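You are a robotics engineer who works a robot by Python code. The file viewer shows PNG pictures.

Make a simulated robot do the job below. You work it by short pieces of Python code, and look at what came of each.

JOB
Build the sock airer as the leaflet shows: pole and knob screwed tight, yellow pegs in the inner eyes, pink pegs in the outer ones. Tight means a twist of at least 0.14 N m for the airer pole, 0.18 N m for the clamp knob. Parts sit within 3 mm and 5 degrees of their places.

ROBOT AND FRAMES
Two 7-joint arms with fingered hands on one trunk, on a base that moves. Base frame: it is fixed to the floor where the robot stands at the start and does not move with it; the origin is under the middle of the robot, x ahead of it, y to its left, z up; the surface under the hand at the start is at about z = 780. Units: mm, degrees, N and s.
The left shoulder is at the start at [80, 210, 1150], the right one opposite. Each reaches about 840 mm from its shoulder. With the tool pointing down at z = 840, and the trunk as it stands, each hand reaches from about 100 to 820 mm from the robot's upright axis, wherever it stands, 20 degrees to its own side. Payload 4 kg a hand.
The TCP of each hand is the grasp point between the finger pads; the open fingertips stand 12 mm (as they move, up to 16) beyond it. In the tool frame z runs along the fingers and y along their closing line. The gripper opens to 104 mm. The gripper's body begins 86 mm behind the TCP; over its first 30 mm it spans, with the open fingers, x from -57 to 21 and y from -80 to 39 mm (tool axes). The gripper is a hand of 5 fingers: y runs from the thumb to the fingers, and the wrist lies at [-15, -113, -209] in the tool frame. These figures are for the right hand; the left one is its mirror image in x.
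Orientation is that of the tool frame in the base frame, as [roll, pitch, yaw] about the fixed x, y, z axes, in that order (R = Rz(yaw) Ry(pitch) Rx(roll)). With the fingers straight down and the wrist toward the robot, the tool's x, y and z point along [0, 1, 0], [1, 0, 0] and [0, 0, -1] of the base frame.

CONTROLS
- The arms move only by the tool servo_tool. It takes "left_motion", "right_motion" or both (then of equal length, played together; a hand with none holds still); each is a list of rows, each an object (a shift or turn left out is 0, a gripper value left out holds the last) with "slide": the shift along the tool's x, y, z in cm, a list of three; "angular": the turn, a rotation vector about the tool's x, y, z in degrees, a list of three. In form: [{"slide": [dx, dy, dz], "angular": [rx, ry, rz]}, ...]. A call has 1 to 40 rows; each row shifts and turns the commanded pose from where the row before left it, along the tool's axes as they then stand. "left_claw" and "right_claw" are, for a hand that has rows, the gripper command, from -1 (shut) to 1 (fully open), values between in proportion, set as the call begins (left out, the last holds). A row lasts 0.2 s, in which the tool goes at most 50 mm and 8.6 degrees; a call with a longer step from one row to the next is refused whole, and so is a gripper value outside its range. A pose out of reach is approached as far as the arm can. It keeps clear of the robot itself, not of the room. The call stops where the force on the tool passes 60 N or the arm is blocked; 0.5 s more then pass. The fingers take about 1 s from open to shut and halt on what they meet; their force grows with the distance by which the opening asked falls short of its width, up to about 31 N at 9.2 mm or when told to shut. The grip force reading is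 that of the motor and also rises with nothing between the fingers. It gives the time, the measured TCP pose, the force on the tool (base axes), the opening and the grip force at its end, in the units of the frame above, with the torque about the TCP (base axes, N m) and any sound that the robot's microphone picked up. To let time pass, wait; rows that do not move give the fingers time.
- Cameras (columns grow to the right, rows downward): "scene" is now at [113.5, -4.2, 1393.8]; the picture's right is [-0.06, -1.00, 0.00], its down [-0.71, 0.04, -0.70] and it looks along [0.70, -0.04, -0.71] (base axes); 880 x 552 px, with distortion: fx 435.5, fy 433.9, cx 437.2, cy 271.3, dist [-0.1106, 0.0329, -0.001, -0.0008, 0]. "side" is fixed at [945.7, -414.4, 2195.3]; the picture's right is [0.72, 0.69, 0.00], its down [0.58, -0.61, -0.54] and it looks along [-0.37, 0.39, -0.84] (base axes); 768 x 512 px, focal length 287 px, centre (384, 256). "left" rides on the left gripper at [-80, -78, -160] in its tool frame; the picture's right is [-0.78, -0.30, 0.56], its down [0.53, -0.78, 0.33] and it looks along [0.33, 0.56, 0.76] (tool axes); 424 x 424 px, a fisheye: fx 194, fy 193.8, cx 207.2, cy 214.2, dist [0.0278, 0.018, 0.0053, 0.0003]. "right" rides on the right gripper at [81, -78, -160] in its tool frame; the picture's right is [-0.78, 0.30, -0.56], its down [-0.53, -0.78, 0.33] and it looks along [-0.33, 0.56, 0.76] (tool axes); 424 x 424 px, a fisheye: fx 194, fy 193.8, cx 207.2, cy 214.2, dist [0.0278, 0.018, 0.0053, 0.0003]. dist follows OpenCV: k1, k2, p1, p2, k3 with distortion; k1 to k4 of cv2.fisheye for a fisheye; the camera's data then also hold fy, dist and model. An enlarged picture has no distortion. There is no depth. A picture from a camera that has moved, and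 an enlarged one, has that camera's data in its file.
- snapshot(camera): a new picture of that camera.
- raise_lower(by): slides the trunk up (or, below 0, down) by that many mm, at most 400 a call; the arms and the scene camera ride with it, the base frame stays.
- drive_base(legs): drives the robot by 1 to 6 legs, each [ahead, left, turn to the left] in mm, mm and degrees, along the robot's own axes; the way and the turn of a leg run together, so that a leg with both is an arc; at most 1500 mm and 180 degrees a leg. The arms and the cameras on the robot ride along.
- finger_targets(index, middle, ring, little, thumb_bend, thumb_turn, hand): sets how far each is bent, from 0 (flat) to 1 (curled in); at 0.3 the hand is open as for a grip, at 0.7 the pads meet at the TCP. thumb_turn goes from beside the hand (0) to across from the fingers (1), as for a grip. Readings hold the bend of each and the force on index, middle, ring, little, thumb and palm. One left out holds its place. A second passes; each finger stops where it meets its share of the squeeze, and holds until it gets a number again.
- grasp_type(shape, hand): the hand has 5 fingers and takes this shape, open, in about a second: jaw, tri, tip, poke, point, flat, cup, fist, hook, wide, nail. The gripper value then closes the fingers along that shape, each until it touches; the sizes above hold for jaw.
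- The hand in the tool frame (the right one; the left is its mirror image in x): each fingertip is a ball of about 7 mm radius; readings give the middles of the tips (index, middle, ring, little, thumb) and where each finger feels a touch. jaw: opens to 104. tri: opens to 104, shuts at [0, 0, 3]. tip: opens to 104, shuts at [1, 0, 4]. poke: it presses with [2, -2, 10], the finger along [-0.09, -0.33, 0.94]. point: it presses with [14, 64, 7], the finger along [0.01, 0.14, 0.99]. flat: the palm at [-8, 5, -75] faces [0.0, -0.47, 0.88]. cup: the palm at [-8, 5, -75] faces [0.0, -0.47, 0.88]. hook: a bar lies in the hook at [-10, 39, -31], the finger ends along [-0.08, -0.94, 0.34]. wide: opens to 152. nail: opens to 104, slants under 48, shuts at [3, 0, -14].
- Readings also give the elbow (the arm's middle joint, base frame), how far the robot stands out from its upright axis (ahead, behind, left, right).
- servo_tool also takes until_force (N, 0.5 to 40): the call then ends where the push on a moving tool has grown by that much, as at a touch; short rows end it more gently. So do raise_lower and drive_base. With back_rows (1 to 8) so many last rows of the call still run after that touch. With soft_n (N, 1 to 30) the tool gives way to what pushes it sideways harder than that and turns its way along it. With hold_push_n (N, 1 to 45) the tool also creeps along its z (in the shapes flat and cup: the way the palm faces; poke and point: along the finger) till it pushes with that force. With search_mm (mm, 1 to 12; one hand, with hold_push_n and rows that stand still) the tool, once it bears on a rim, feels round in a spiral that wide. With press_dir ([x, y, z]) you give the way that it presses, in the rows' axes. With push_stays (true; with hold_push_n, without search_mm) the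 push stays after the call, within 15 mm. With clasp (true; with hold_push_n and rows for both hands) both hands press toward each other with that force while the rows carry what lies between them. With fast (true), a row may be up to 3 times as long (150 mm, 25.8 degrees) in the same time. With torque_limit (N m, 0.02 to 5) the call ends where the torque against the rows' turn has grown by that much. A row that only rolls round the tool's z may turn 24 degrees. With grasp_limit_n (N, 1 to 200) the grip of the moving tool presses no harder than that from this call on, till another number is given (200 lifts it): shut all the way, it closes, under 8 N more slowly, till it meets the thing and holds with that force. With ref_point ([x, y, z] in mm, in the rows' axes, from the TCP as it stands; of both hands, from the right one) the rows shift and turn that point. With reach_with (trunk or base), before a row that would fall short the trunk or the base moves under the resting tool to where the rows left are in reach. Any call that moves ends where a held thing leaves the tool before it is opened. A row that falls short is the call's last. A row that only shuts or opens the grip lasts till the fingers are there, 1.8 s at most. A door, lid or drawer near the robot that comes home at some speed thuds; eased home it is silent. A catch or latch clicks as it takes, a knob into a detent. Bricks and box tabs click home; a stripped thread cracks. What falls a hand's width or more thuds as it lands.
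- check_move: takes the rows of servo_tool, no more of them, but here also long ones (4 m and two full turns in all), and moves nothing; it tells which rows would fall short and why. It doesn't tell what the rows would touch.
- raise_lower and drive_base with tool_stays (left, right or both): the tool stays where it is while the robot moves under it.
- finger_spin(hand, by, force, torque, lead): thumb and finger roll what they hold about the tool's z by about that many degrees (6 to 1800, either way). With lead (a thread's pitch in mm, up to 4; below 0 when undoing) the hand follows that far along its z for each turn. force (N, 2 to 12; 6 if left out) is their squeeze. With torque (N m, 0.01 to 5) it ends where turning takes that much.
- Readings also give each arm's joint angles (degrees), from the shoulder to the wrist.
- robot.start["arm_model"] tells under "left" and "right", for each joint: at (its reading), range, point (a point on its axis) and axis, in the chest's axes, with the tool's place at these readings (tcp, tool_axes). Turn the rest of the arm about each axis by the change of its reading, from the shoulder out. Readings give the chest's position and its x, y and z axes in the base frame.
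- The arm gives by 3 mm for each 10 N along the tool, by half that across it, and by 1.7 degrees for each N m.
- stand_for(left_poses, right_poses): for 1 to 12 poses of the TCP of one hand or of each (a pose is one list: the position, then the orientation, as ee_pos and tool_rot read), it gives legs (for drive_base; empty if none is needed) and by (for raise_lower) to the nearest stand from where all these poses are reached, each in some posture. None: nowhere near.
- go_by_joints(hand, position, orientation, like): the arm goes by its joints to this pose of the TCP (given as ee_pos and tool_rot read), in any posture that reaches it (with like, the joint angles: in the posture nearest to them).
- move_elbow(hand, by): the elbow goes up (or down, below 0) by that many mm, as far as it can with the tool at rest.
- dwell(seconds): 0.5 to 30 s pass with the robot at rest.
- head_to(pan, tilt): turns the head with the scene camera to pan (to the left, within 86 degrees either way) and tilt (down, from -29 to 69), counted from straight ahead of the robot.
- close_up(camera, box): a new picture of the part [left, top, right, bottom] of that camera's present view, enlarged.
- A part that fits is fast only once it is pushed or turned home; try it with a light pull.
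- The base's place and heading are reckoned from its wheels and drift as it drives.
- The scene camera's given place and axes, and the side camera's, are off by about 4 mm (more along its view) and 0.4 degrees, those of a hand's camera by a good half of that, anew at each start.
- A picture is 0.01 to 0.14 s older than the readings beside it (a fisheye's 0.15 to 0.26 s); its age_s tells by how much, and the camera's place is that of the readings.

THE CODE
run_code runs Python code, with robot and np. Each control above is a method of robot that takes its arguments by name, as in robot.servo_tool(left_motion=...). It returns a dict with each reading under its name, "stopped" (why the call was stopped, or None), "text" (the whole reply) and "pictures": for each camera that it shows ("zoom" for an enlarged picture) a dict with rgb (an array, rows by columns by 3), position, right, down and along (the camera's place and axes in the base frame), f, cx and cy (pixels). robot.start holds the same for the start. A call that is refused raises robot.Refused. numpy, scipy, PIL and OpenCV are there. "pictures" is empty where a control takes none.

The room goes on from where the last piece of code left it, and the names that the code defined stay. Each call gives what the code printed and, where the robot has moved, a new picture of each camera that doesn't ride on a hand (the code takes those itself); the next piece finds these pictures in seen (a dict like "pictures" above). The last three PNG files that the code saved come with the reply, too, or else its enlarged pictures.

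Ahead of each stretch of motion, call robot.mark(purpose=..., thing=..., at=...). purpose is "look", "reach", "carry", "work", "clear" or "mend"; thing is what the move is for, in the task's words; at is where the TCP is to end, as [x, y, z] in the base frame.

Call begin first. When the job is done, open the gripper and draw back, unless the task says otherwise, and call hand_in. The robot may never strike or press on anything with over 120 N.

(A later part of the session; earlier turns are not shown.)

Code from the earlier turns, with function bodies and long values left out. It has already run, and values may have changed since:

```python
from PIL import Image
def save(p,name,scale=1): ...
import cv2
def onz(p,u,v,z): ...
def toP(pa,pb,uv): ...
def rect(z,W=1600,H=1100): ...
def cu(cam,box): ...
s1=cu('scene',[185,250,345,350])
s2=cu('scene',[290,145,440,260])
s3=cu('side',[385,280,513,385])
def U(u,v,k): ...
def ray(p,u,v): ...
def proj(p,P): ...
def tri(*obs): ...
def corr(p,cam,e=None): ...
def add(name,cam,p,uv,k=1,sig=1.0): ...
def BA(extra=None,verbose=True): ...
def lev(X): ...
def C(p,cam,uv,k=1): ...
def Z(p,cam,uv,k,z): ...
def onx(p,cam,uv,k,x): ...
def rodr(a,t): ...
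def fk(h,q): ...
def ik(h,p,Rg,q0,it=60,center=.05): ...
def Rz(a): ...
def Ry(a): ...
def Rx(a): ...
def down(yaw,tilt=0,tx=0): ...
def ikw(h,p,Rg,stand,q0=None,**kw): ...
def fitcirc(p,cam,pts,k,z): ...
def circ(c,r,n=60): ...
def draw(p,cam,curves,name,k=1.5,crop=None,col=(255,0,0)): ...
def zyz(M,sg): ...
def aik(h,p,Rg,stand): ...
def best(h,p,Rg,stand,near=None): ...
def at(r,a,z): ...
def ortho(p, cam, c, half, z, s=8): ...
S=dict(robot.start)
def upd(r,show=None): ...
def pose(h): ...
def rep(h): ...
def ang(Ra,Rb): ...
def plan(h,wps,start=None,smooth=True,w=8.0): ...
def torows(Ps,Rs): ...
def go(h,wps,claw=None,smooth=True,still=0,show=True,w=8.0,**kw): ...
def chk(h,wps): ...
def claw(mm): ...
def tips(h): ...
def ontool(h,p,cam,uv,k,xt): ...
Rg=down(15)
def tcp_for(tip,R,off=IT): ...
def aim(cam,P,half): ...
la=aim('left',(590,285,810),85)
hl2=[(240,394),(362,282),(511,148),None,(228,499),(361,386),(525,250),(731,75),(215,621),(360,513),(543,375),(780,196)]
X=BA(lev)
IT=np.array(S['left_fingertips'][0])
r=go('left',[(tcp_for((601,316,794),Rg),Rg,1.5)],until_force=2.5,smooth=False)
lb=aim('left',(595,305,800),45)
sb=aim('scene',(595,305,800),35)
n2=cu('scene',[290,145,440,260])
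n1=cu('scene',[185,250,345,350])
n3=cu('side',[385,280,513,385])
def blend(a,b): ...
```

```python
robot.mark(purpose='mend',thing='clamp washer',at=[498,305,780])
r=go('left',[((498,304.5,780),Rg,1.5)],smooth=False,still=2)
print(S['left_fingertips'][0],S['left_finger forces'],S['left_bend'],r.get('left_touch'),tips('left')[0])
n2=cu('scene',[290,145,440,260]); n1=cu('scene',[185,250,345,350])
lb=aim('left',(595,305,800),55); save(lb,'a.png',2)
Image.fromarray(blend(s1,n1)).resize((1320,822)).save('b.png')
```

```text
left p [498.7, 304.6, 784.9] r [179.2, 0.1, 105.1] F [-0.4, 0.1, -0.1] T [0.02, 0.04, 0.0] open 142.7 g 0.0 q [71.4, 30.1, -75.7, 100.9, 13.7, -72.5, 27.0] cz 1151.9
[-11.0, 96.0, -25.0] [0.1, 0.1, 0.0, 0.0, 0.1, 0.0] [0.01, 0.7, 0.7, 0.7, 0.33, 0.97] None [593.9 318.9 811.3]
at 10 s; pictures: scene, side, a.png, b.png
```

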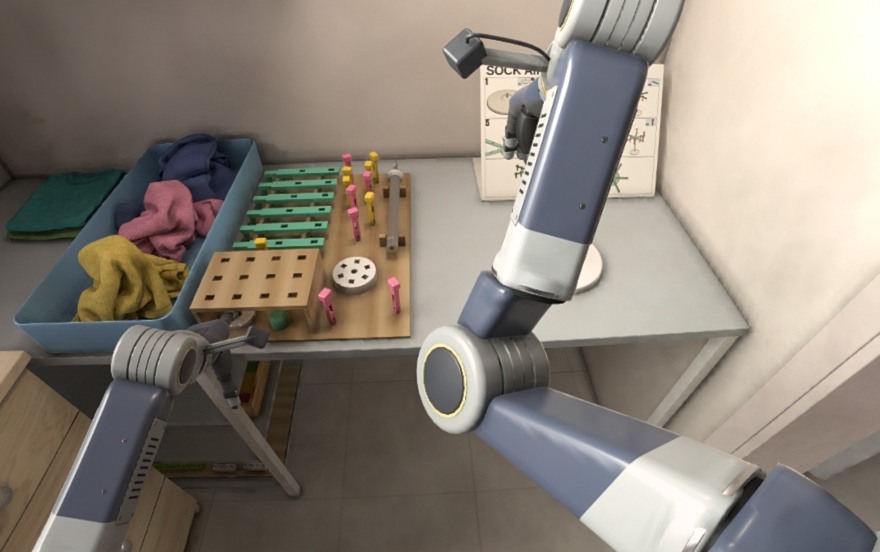

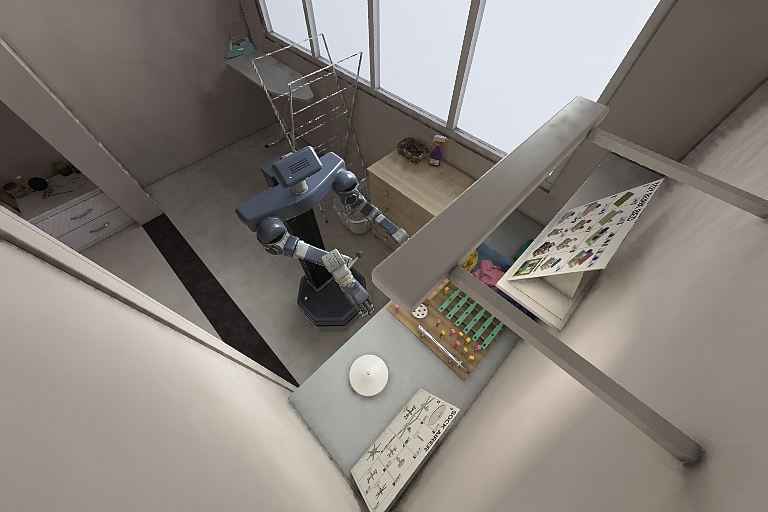

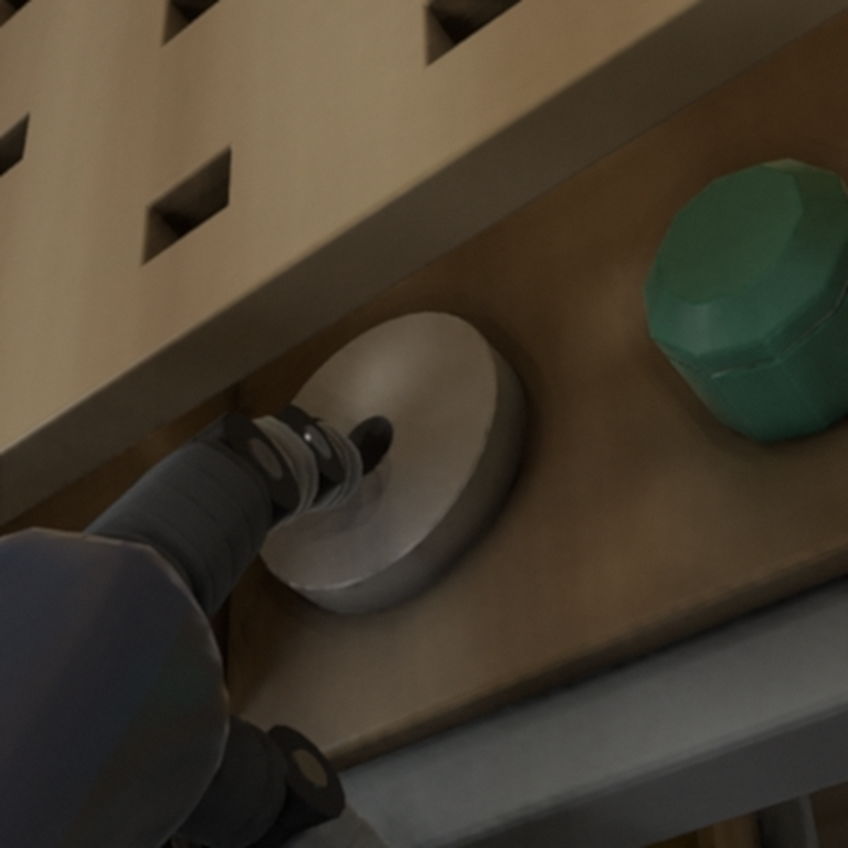

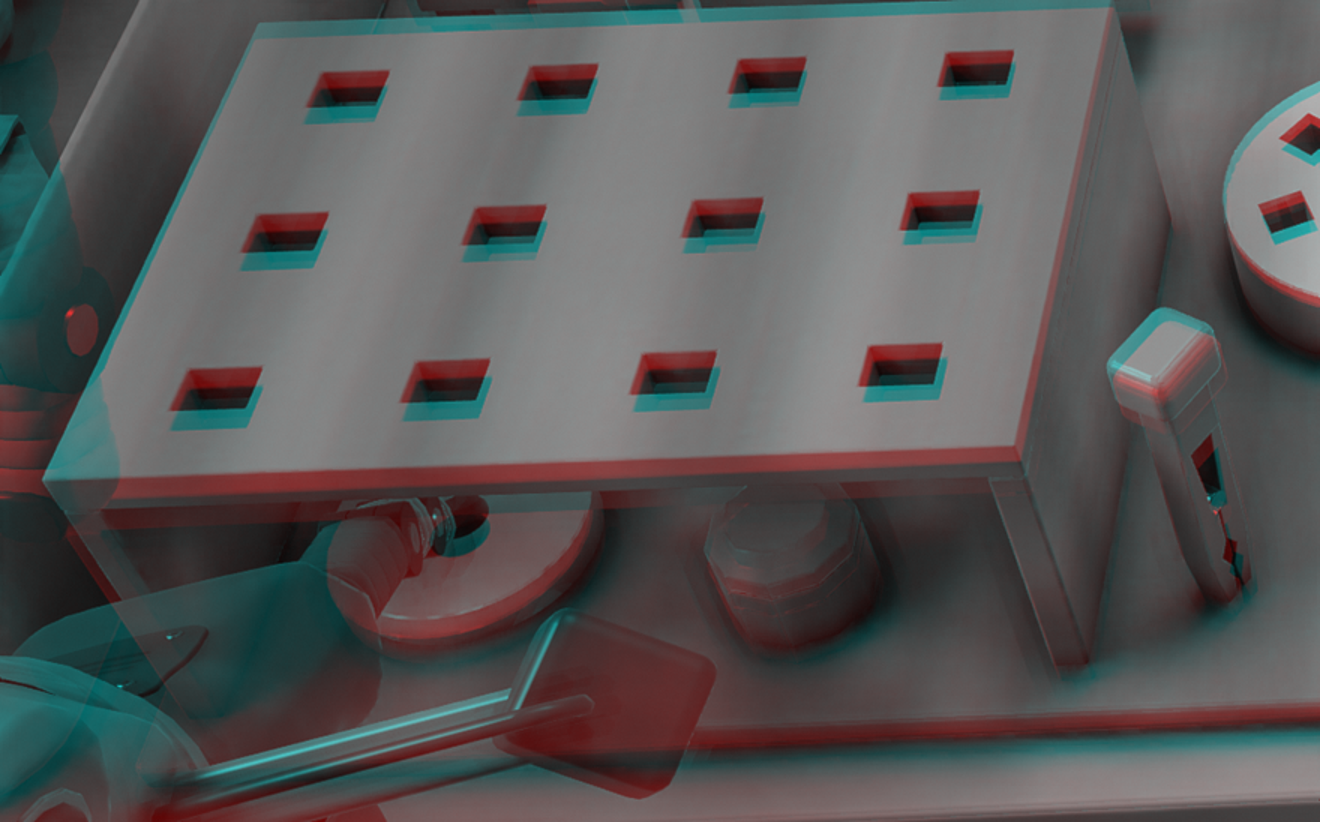

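```python
print('washer',Z(n1,'scene',(460,517),1.5,796),'rack',Z(n1,'scene',(45,478),1.5,862))
IT=np.array([-11.3,97,-25.2])
def tcp_for(tip,R,off=None): return np.array(tip,float)-R@(IT if off is None else off)
robot.mark(purpose='work',thing='clamp washer',at=tcp_for((565,314,802),Rg).tolist())
r=go('left',[(tcp_for((604,316,806.5),Rg),Rg,3),(tcp_for((605,316,795),Rg),Rg,1.5)],until_force=2,smooth=False)
print(S['left_fingertips'][0],S['left_finger forces'],S['left_bend'],r.get('left_touch'),tips('left')[0])
lb=aim('left',(595,305,800),55); save(lb,'a.png',2)
```

```text
washer [609.3 319.6 796. ] rack [569.3 369.1 862. ]
STOPPED: stopped in row 9 (left hand): the force on the tool changed by as much as was asked; the commanded pose now lies on the row's line, as far along as the tool got
left p [507.8, 302.2, 774.9] r [179.7, 0.1, 105.2] F [1.3, 1.1, 0.7] T [-0.02, -0.05, -0.03] open 145.4 g 0.0 q [68.7, 31.0, -74.6, 98.1, 13.8, -71.6, 27.9] cz 1151.9
[-12.2, 97.2, -26.5] [0.1, 0.1, 0.0, 0.0, 0.0, 0.0] [0.0, 0.69, 0.7, 0.7, 0.33, 0.97] None [604.7 315.9 801.9]
at 12 s; pictures: scene, side, a.png
```

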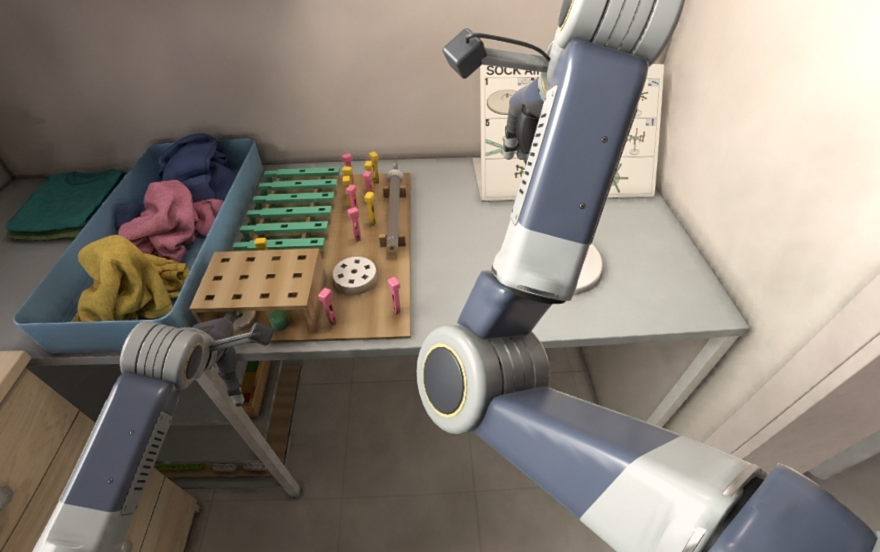

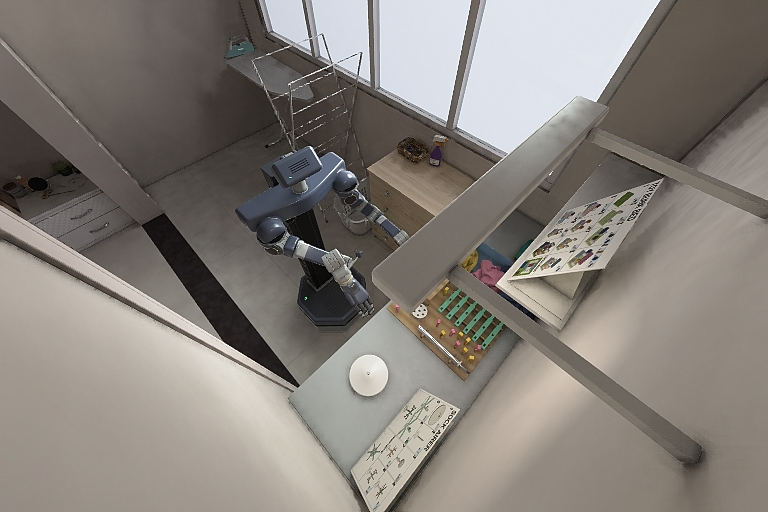

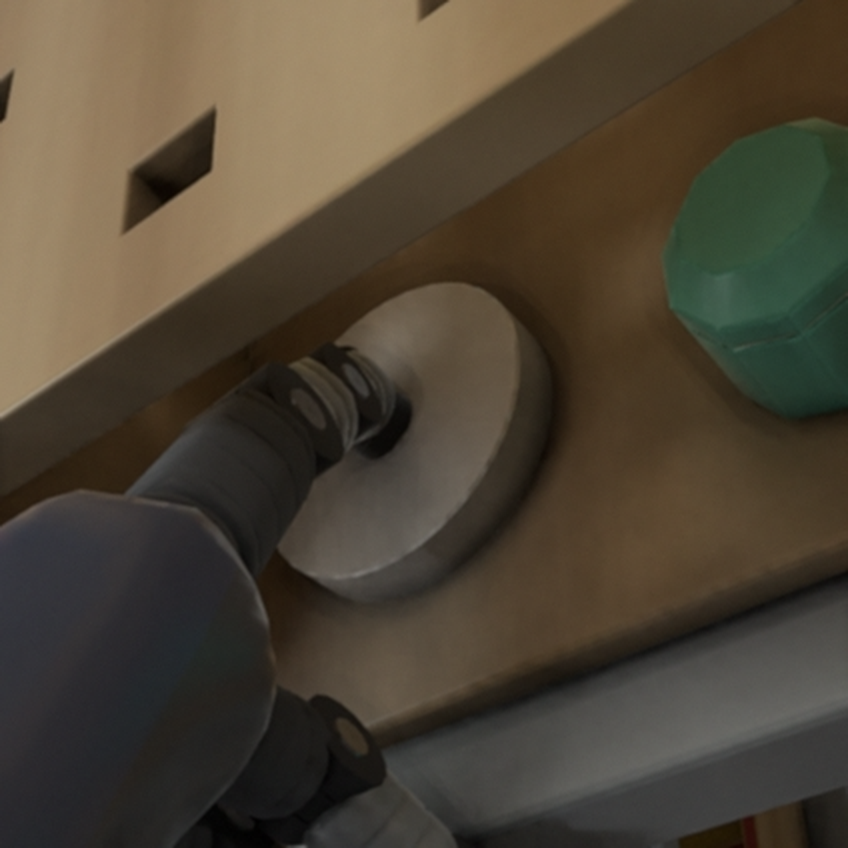

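```python
def rel(h,d,v=2,**kw):
    p,R=pose(h); kw.setdefault('smooth',False); return go(h,[(p+np.array(d,float),None,v)],**kw)
r=rel('left',(0,0,-3),1.5,still=2)
print(S['left_fingertips'][0],S['left_finger forces'],S['left_bend'],r.get('left_touch'),tips('left')[0],r.get('left_mean force'))
lb=aim('left',(595,305,800),55); save(lb,'a.png',2)
```

```text
left p [510.1, 301.4, 774.4] r [179.1, 0.0, 105.1] F [-2.4, -0.8, 4.2] T [0.01, -0.26, 0.08] open 142.0 g 3.0 q [69.2, 30.2, -75.0, 98.2, 12.9, -70.7, 27.8] cz 1151.6
[-12.3, 95.7, -22.7] [4.1, 2.4, 0.0, 0.1, 0.0, 0.0] [0.01, 0.69, 0.7, 0.7, 0.34, 0.97] [[-12.4, 93.4, -21.6], [10.4, 29.9, -5.2], None, None, None] [605.3 314.4 798.6] [-0.69, -0.15, 3.6]
at 14 s; pictures: scene, side, a.png
```

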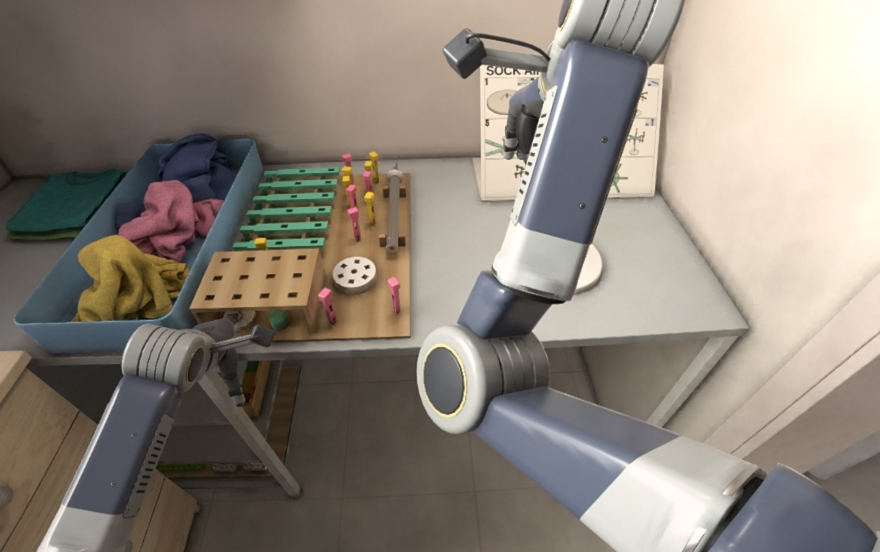

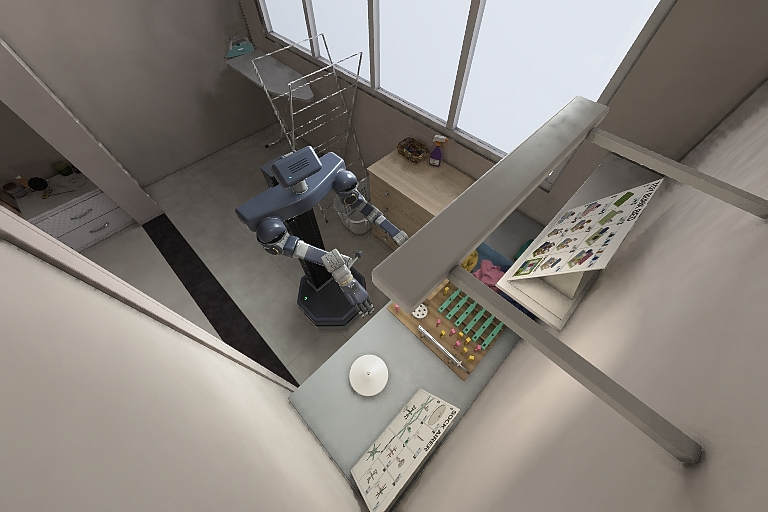

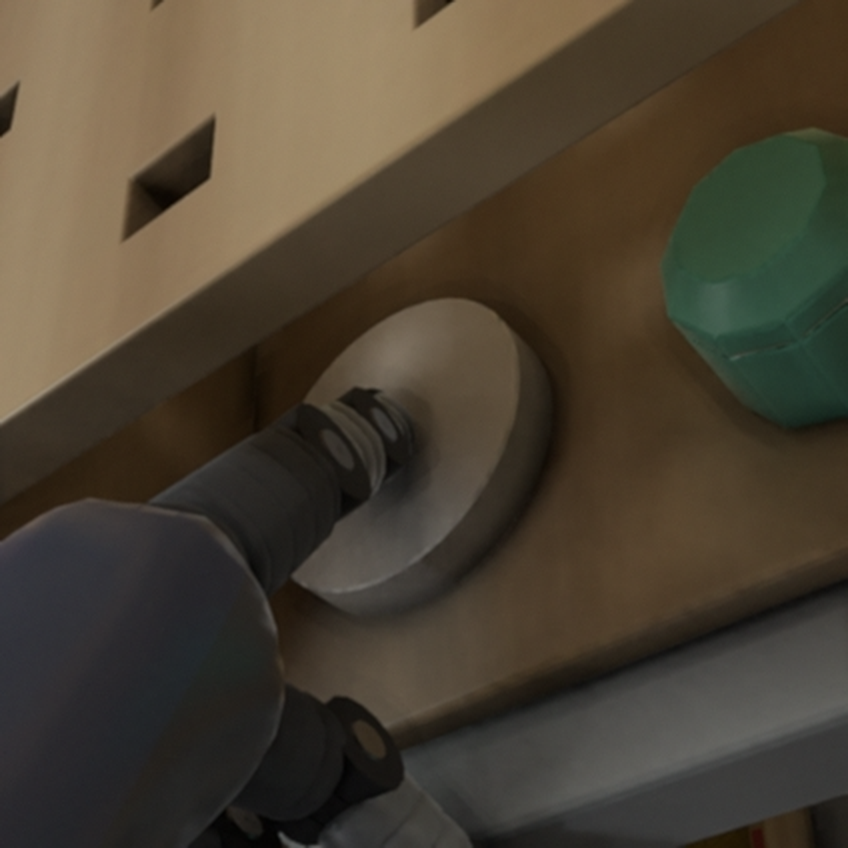

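```python
r=rel('left',(-38,-12,0.5),6,smooth=True)
print(S['left_fingertips'][0],S['left_finger forces'],S['left_bend'],r.get('left_touch'),tips('left')[0])
lb=aim('left',(575,290,800),65); save(lb,'a.png',2)
n1=cu('scene',[185,250,345,350]); save(n1,'b.png',1.5)
```

```text
left p [471.5, 289.1, 773.9] r [179.3, -0.1, 105.1] F [-0.2, 0.4, 1.8] T [0.04, -0.14, 0.01] open 143.0 g 1.5 q [80.3, 22.2, -81.8, 106.2, 8.3, -73.2, 23.3] cz 1151.6
[-11.1, 95.3, -24.2] [2.7, 0.0, 0.0, 0.0, 0.0, 0.1] [0.0, 0.7, 0.7, 0.7, 0.34, 0.97] [[-10.3, 94.6, -22.3], None, None, None, None] [566.1 303.1 799.2]
at 16 s; pictures: scene, side, a.png, b.png
```

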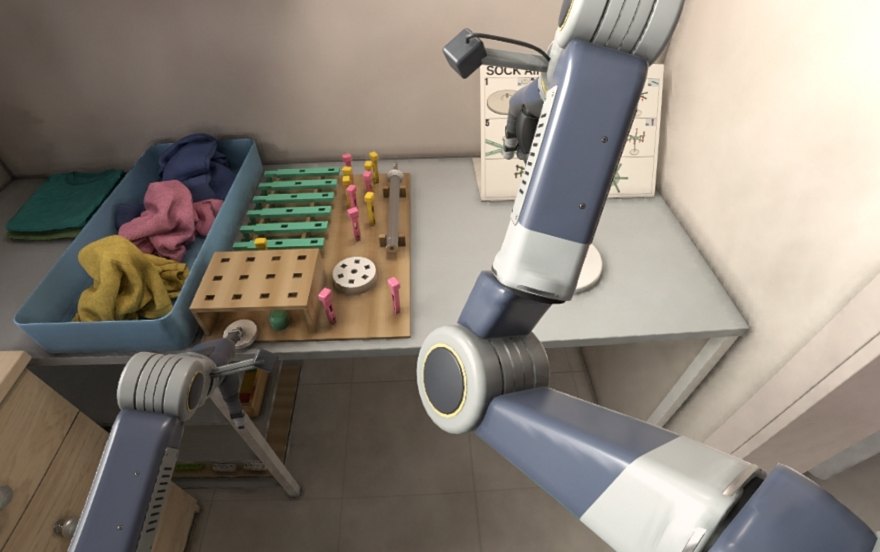

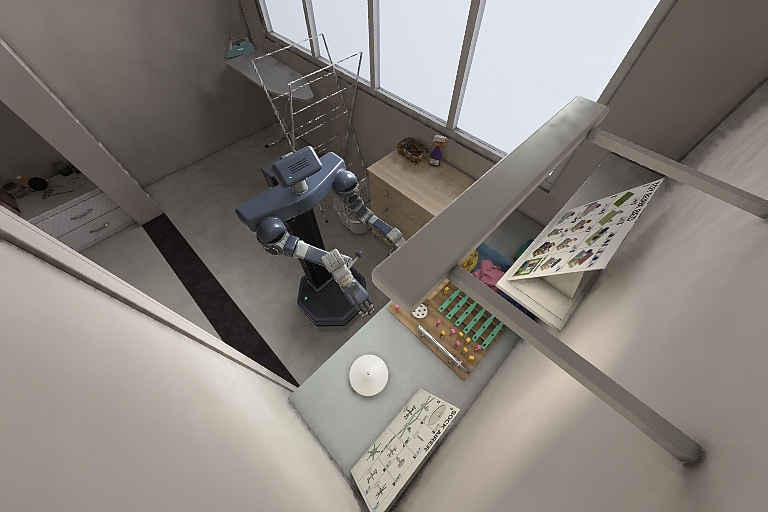

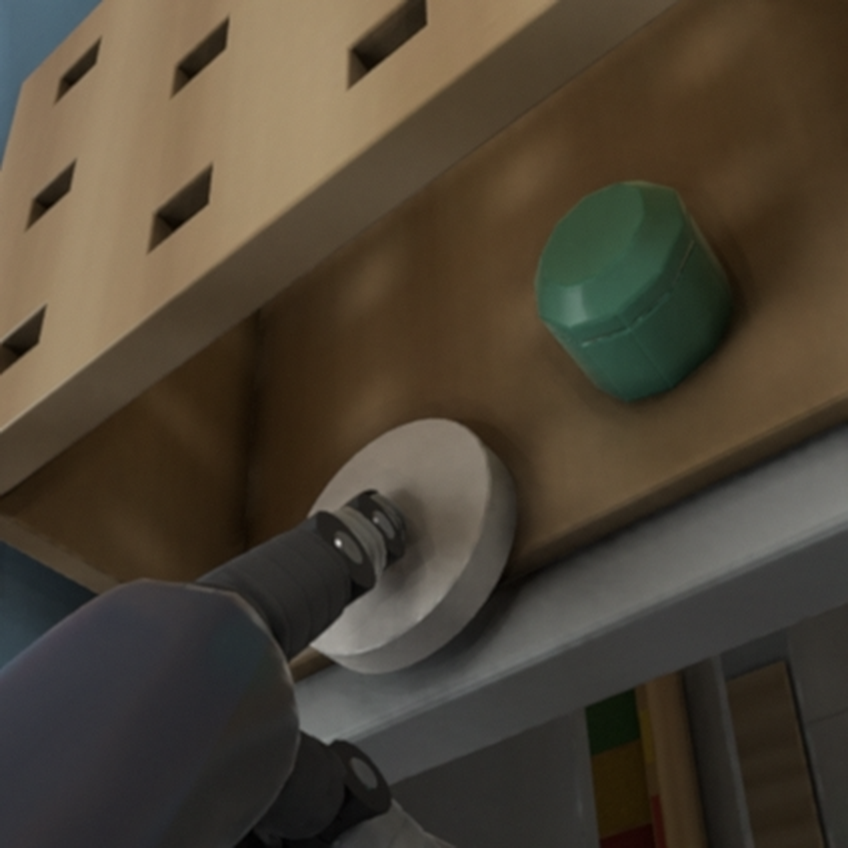

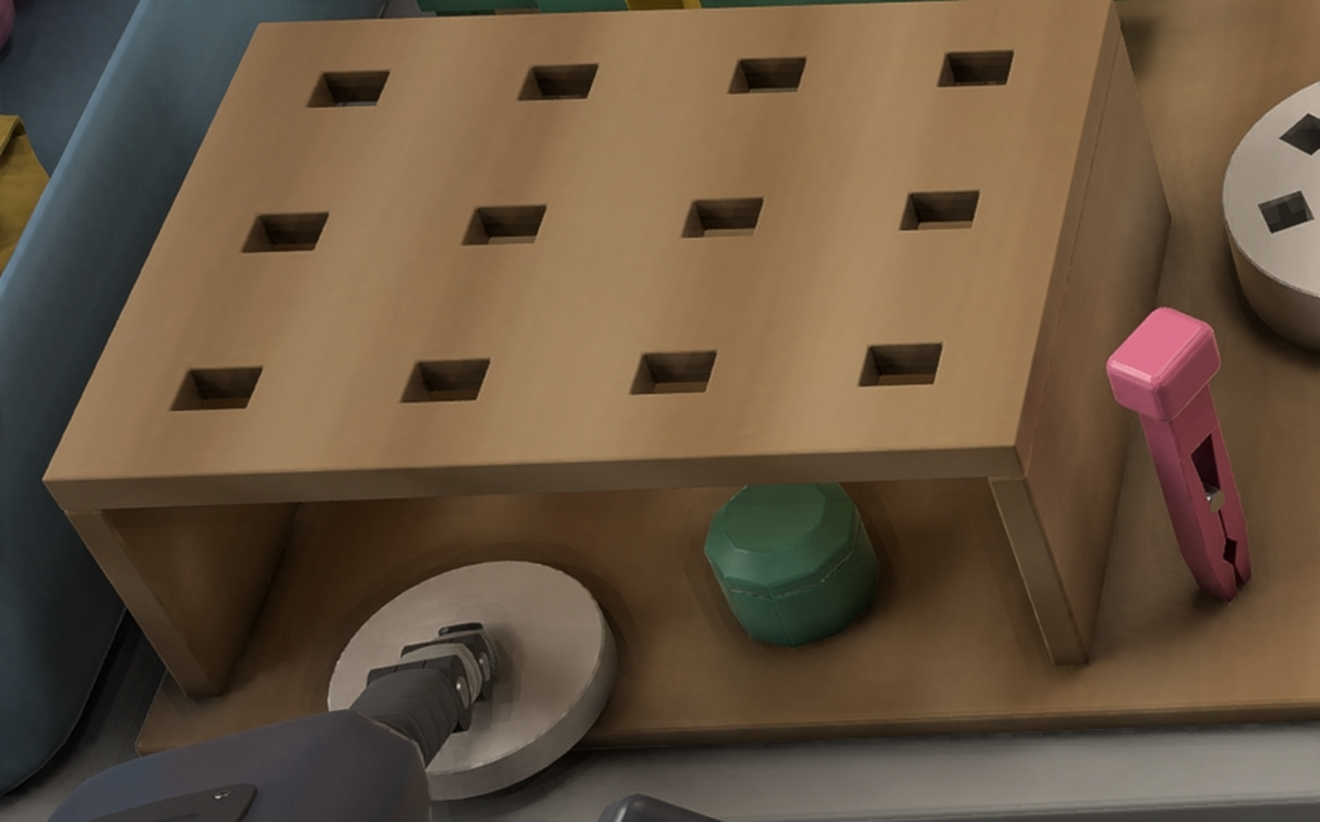

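```python
p,R=pose('left')
robot.mark(purpose='reach',thing='clamp washer',at=[568,305,794])
r=go('left',[(p+[-1,0,10],None,6),((455,285,815),down(25),20),((465,285,850),Ry(-10)@down(48),25)])
r=upd(robot.grasp_type(shape='tip',hand='left')); 
print(S['left_fingertips'],S['left_bend'],S['left_opening'],S['left_shape']); rep('left')
p,R=pose('left')
lb=aim('left',p,85); save(lb,'a.png',2)
sb=aim('scene',p+[0,0,20],60); save(sb,'b.png',1.5)
rb=aim('right',p+[0,0,20],40); save(rb,'c.png',2)
```

```text
left p [466.0, 284.7, 848.8] r [173.7, 6.9, 137.5] F [-0.6, 1.0, 0.0] T [0.02, 0.0, -0.02] open 143.4 g 0.1 q [60.2, 23.0, -70.9, 115.7, -12.9, -95.9, 60.5] cz 1151.1
[[-0.3, 59.7, 1.9], [8.4, -6.2, -43.2], [25.5, -7.6, -51.4], [35.7, -8.8, -59.2], [0.4, -58.9, 2.6]] [0.29, 0.91, 0.93, 0.94, 0.34, 0.97] 92.8 tip
left p [466.0, 284.8, 848.5] r [173.8, 6.8, 137.4] F [0.5, -0.3, 0.1] T [0.03, 0.0, 0.01] open 92.8 g 0.1 q [60.2, 23.0, -71.0, 115.6, -12.9, -95.9, 60.4] cz 1151.1
at 19 s; pictures: scene, side, a.png, b.png, c.png
```

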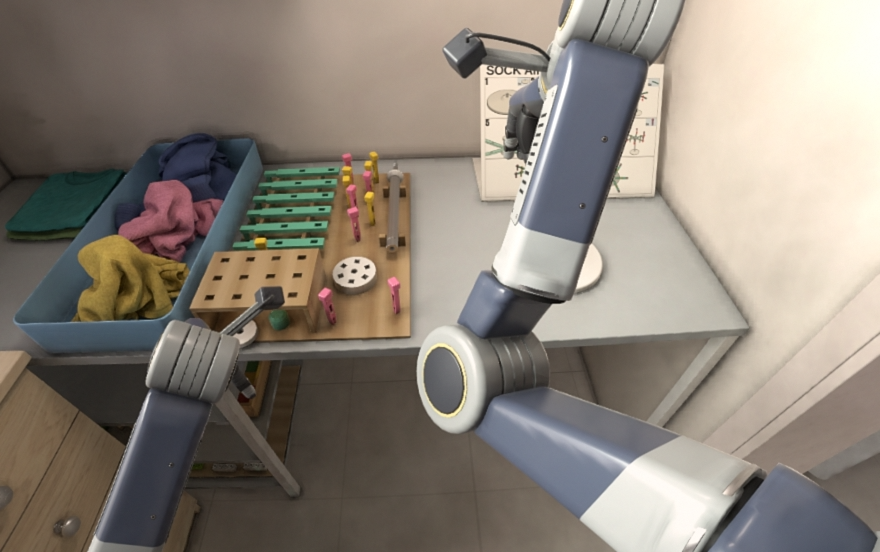

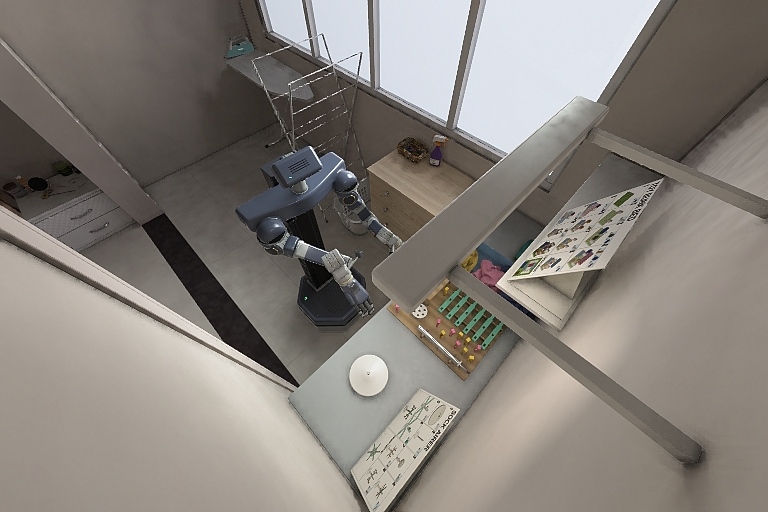

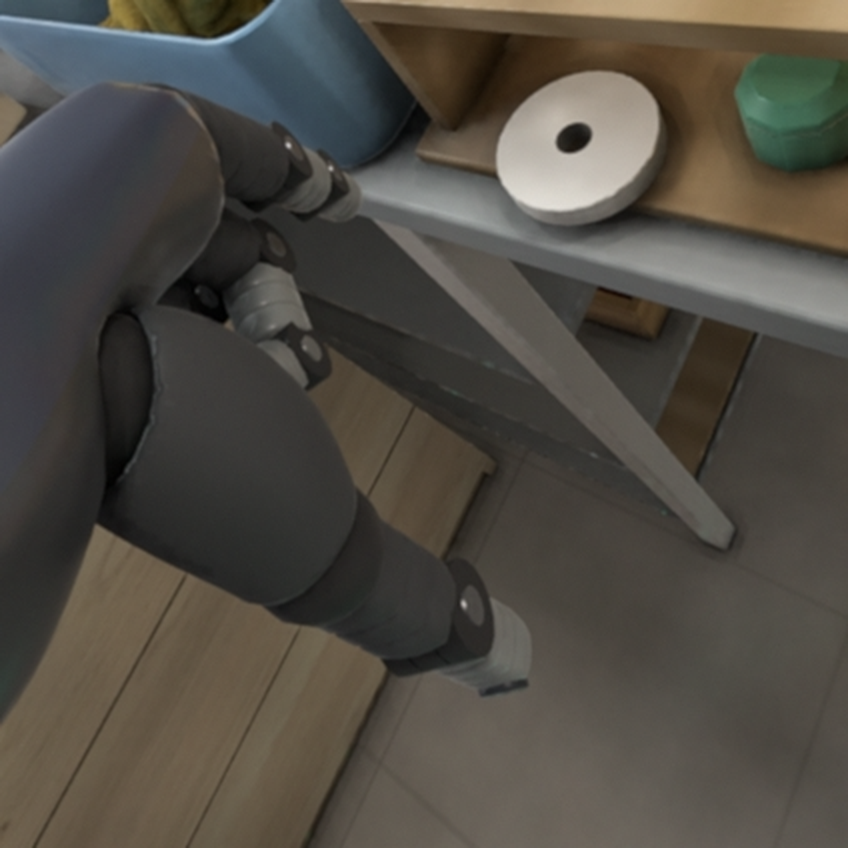

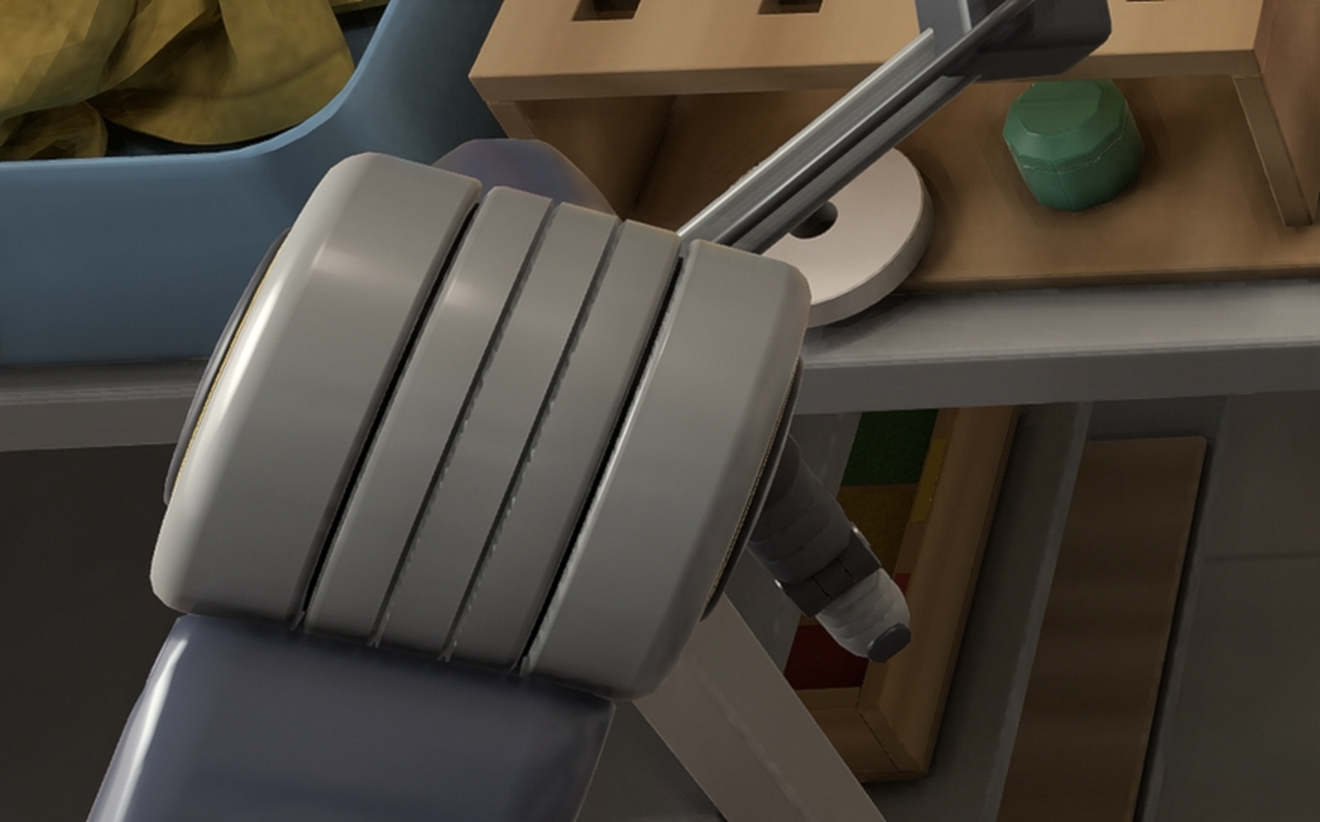

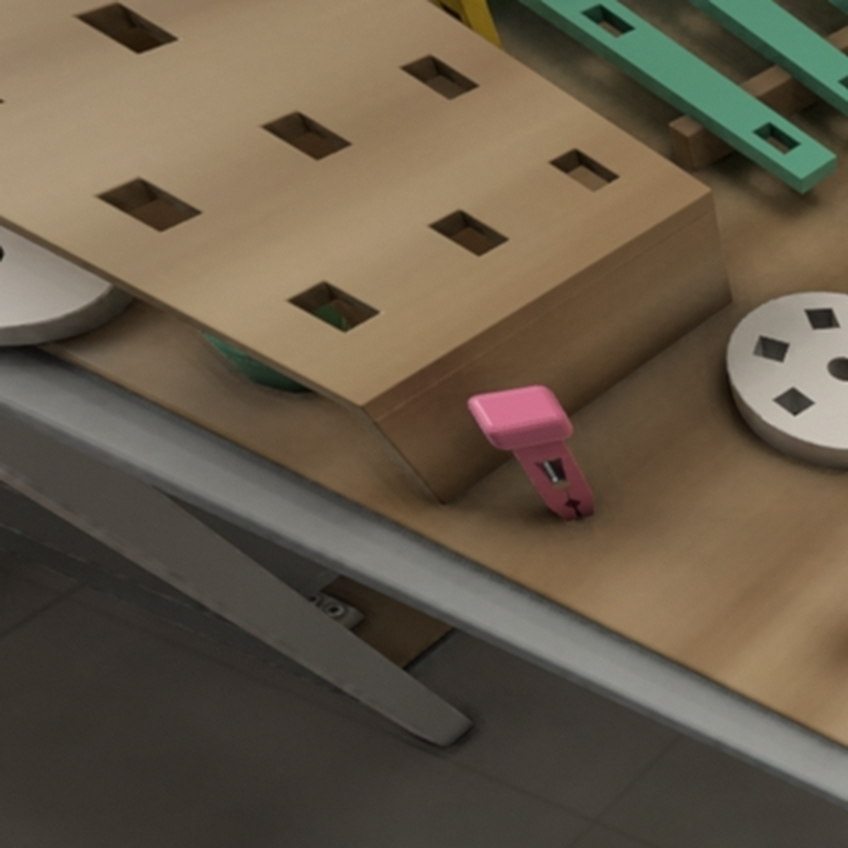

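```python
for n,uv,xt in [('mDIP',(312,348),1),('mPIP',(275,245),1),('iPIP',(289,152),-10),('iDIP',(338,182),-9),('tIP',(471,606),-9),('rPIP',(203,294),18),('tMCP out',(270,605),-2),('tMCP in',(372,510),-2),('thenar',(105,525),-5),('thenar2',(260,370),-5)]:
    print(n,ontool('left',lb,'left',uv,2,xt))
print('washer',Z(lb,'left',(574,137),2,795.3),Z(sb,'scene',(813,217),1.5,795.3),tri(C(lb,'left',(574,137),2),C(sb,'scene',(813,217),1.5)))
print('knob',Z(lb,'left',(790,72),2,814.3),Z(n1,'scene',(780,516),1.5,814.3))
print('board edge',Z(lb,'left',(750,222),2,786.3),Z(n1,'scene',(900,722),1.5,786.3),'corner',Z(lb,'left',(418,152),2,786.3))
print('rack top',Z(n1,'scene',(45,478),1.5,860.5),Z(n1,'scene',(1014,446),1.5,860.5),'under',onx(lb,'left',(600,38),2,569))
print('leg',Z(lb,'left',(455,128),2,786.3))
```

```text
mDIP [  1.   -0.1 -38.3]
mPIP [  1.   25.8 -41.5]
iPIP [-10.   45.3 -42.4]
iDIP [ -9.   47.5 -21.7]
tIP [ -9.  -55.6 -27.1]
rPIP [ 18.   20.8 -48.2]
tMCP out [ -2.  -52.1 -70.6]
tMCP in [ -2.  -36.  -38.2]
thenar [ -5.  -43.8 -99.6]
thenar2 [ -5.  -14.9 -64.8]
washer [570.9 308.6 795.3] [571.5 308.2 795.3] (array([569.1, 306.5, 798.5]), [0.0, 0.0])
knob [590.9 242.7 814.3] [589.7 240.8 814.3]
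board edge [556.8 246.4 786.3] [554.1 215.8 786.3] corner [558.4 376.9 786.3]
rack top [570.6 370.2 860.5] [566.5 177.5 860.5] under [569.  279.1 851.9]
leg [572.  365.7 786.3]
at 19 s; pictures: none, as the robot has not moved
```

```python
st=(250,-20,-15,1220)
for h,p,ys in [('left',(657,319,872),(-60,-30,0,30)),('left',(613,226,885),(-60,-30,0,30)),('right',(613,226,885),(0,30,60,90))]:
    print(h,p,[(y,int(best(h,p,down(y),st)[0])) for y in ys])
RW=Ry(-30)@down(90); WC=np.array([570.5,308,794])
pre=WC-RW[:,2]*45
wps=[(pre+[-20,-5,15],Ry(-25)@down(80),25),(pre,RW,15)]
chk('left',wps)
r=go('left',wps,claw=claw(70)); print(S['left_fingertips'],tips('left'))
lb=aim('left',WC,70); save(lb,'a.png',2.4)
```

```text
left (657, 319, 872) [(-60, 8), (-30, 10), (0, 28), (30, 23)]
left (613, 226, 885) [(-60, 7), (-30, 19), (0, -50), (30, -50)]
right (613, 226, 885) [(0, 29), (30, 41), (60, 50), (90, 47)]
9 every row is in reach
left fingertips at the last pose, as now bent (base frame): [[549.0, 368.0, 833.0], [516.0, 305.0, 871.0], [499.0, 301.0, 868.0], [487.0, 300.0, 867.0], [549.0, 250.0, 833.0]]
left p [548.1, 310.4, 834.3] r [-179.8, 30.4, -180.0] F [-0.5, 0.0, -0.4] T [0.0, 0.01, -0.01] open 72.9 g 0.1 q [38.3, 29.4, -54.8, 94.9, -20.0, -96.2, 111.4] cz 1151.3
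[[0.6, 42.1, 4.8], [9.4, -4.1, -46.5], [25.7, -7.5, -55.4], [36.6, -8.0, -62.2], [-0.1, -42.4, 2.4]] [[550.1 352.5 829.7]
 [516.5 306.5 869.7]
 [497.9 303.1 869.1]
 [485.  302.6 869.5]
 [549.3 268.  832.4]]
at 22 s; pictures: scene, side, a.png
```

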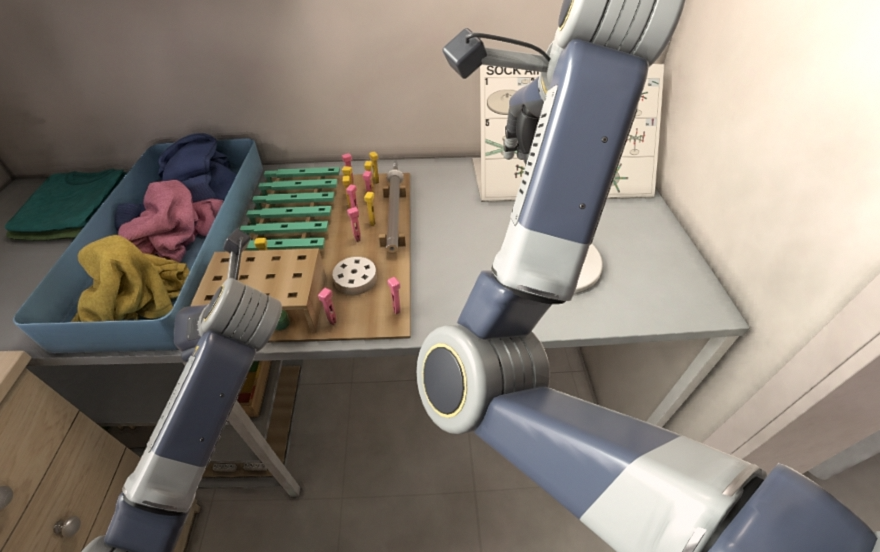

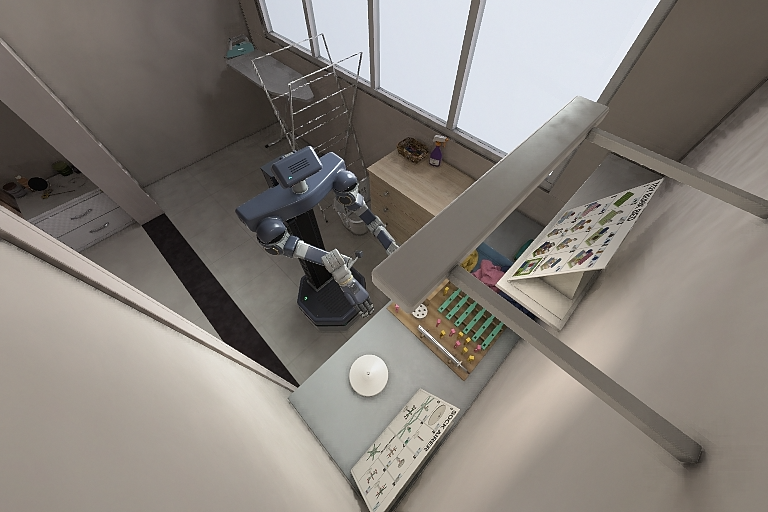

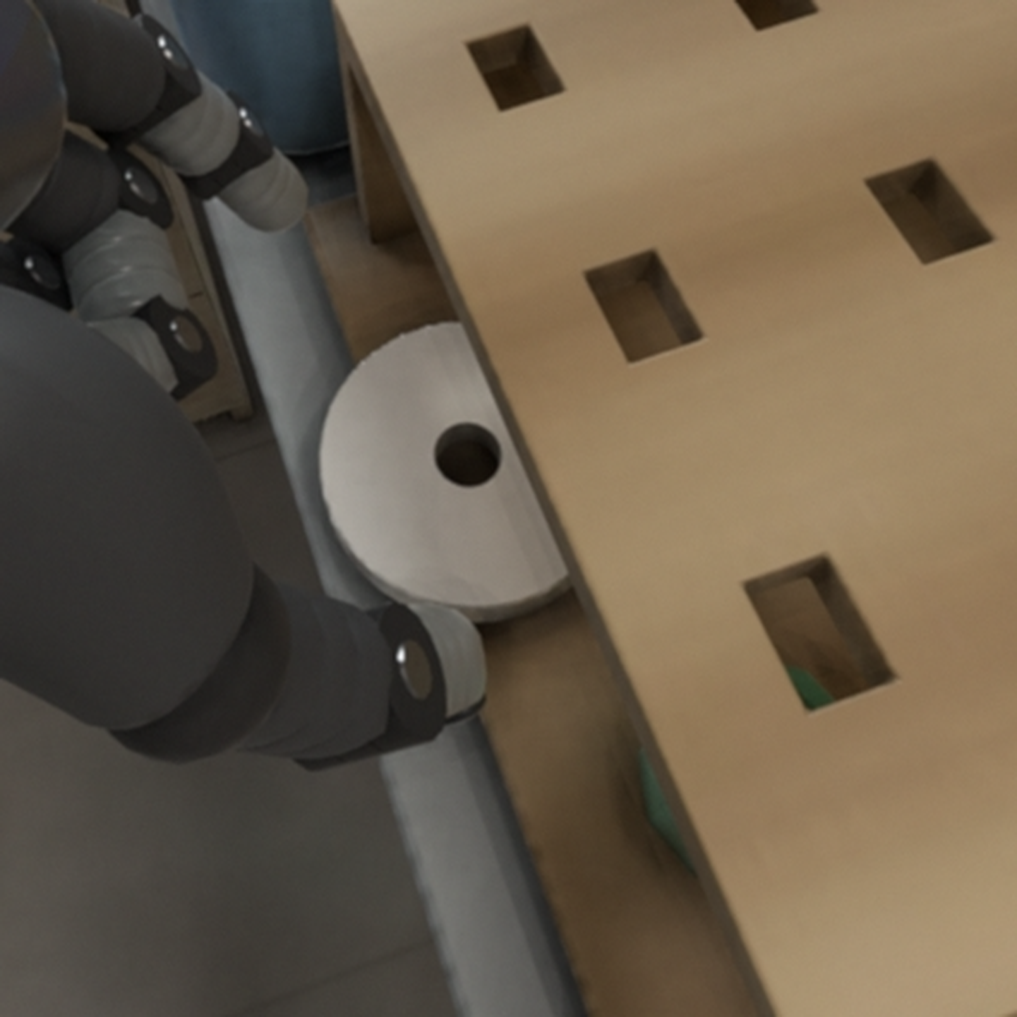

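```python
w=Z(lb,'left',(468,454),2.4,795.3); print(w, Z(lb,'left',(520,440),2.4,860.5))
tg=np.array([w[0]+.3,w[1],793.5])-3.6*RW[:,2]
r=go('left',[(tg-RW[:,2]*8,RW,8),(tg+[0,0,3],RW,3),(tg-[0,0,3],RW,1.2)],until_force=2.5,smooth=False)
print(S['left_finger forces'],r.get('left_touch'),tips('left')[[0,4]])
lb=aim('left',WC,50); save(lb,'a.png',2.4)
```

```text
[569.2 307.  795.3] [566.6 284.3 860.5]
STOPPED: stopped in row 10 (left hand): the force on the tool changed by as much as was asked; the commanded pose now lies on the row's line, as far along as the tool got
left p [566.7, 305.2, 800.2] r [180.0, 30.0, -179.7] F [0.6, 0.3, 2.0] T [-0.01, -0.05, 0.01] open 50.0 g 10.7 q [35.1, 29.8, -54.0, 86.5, -20.6, -90.9, 115.6] cz 1151.3
[8.4, 0.0, 0.0, 0.1, 9.1, 0.0] [[-0.7, 27.3, 4.6], None, None, None, [-0.2, -27.9, 3.8]] [[570.1 336.2 796.4]
 [569.3 272.1 798.2]]
at 24 s; pictures: scene, side, a.png
```

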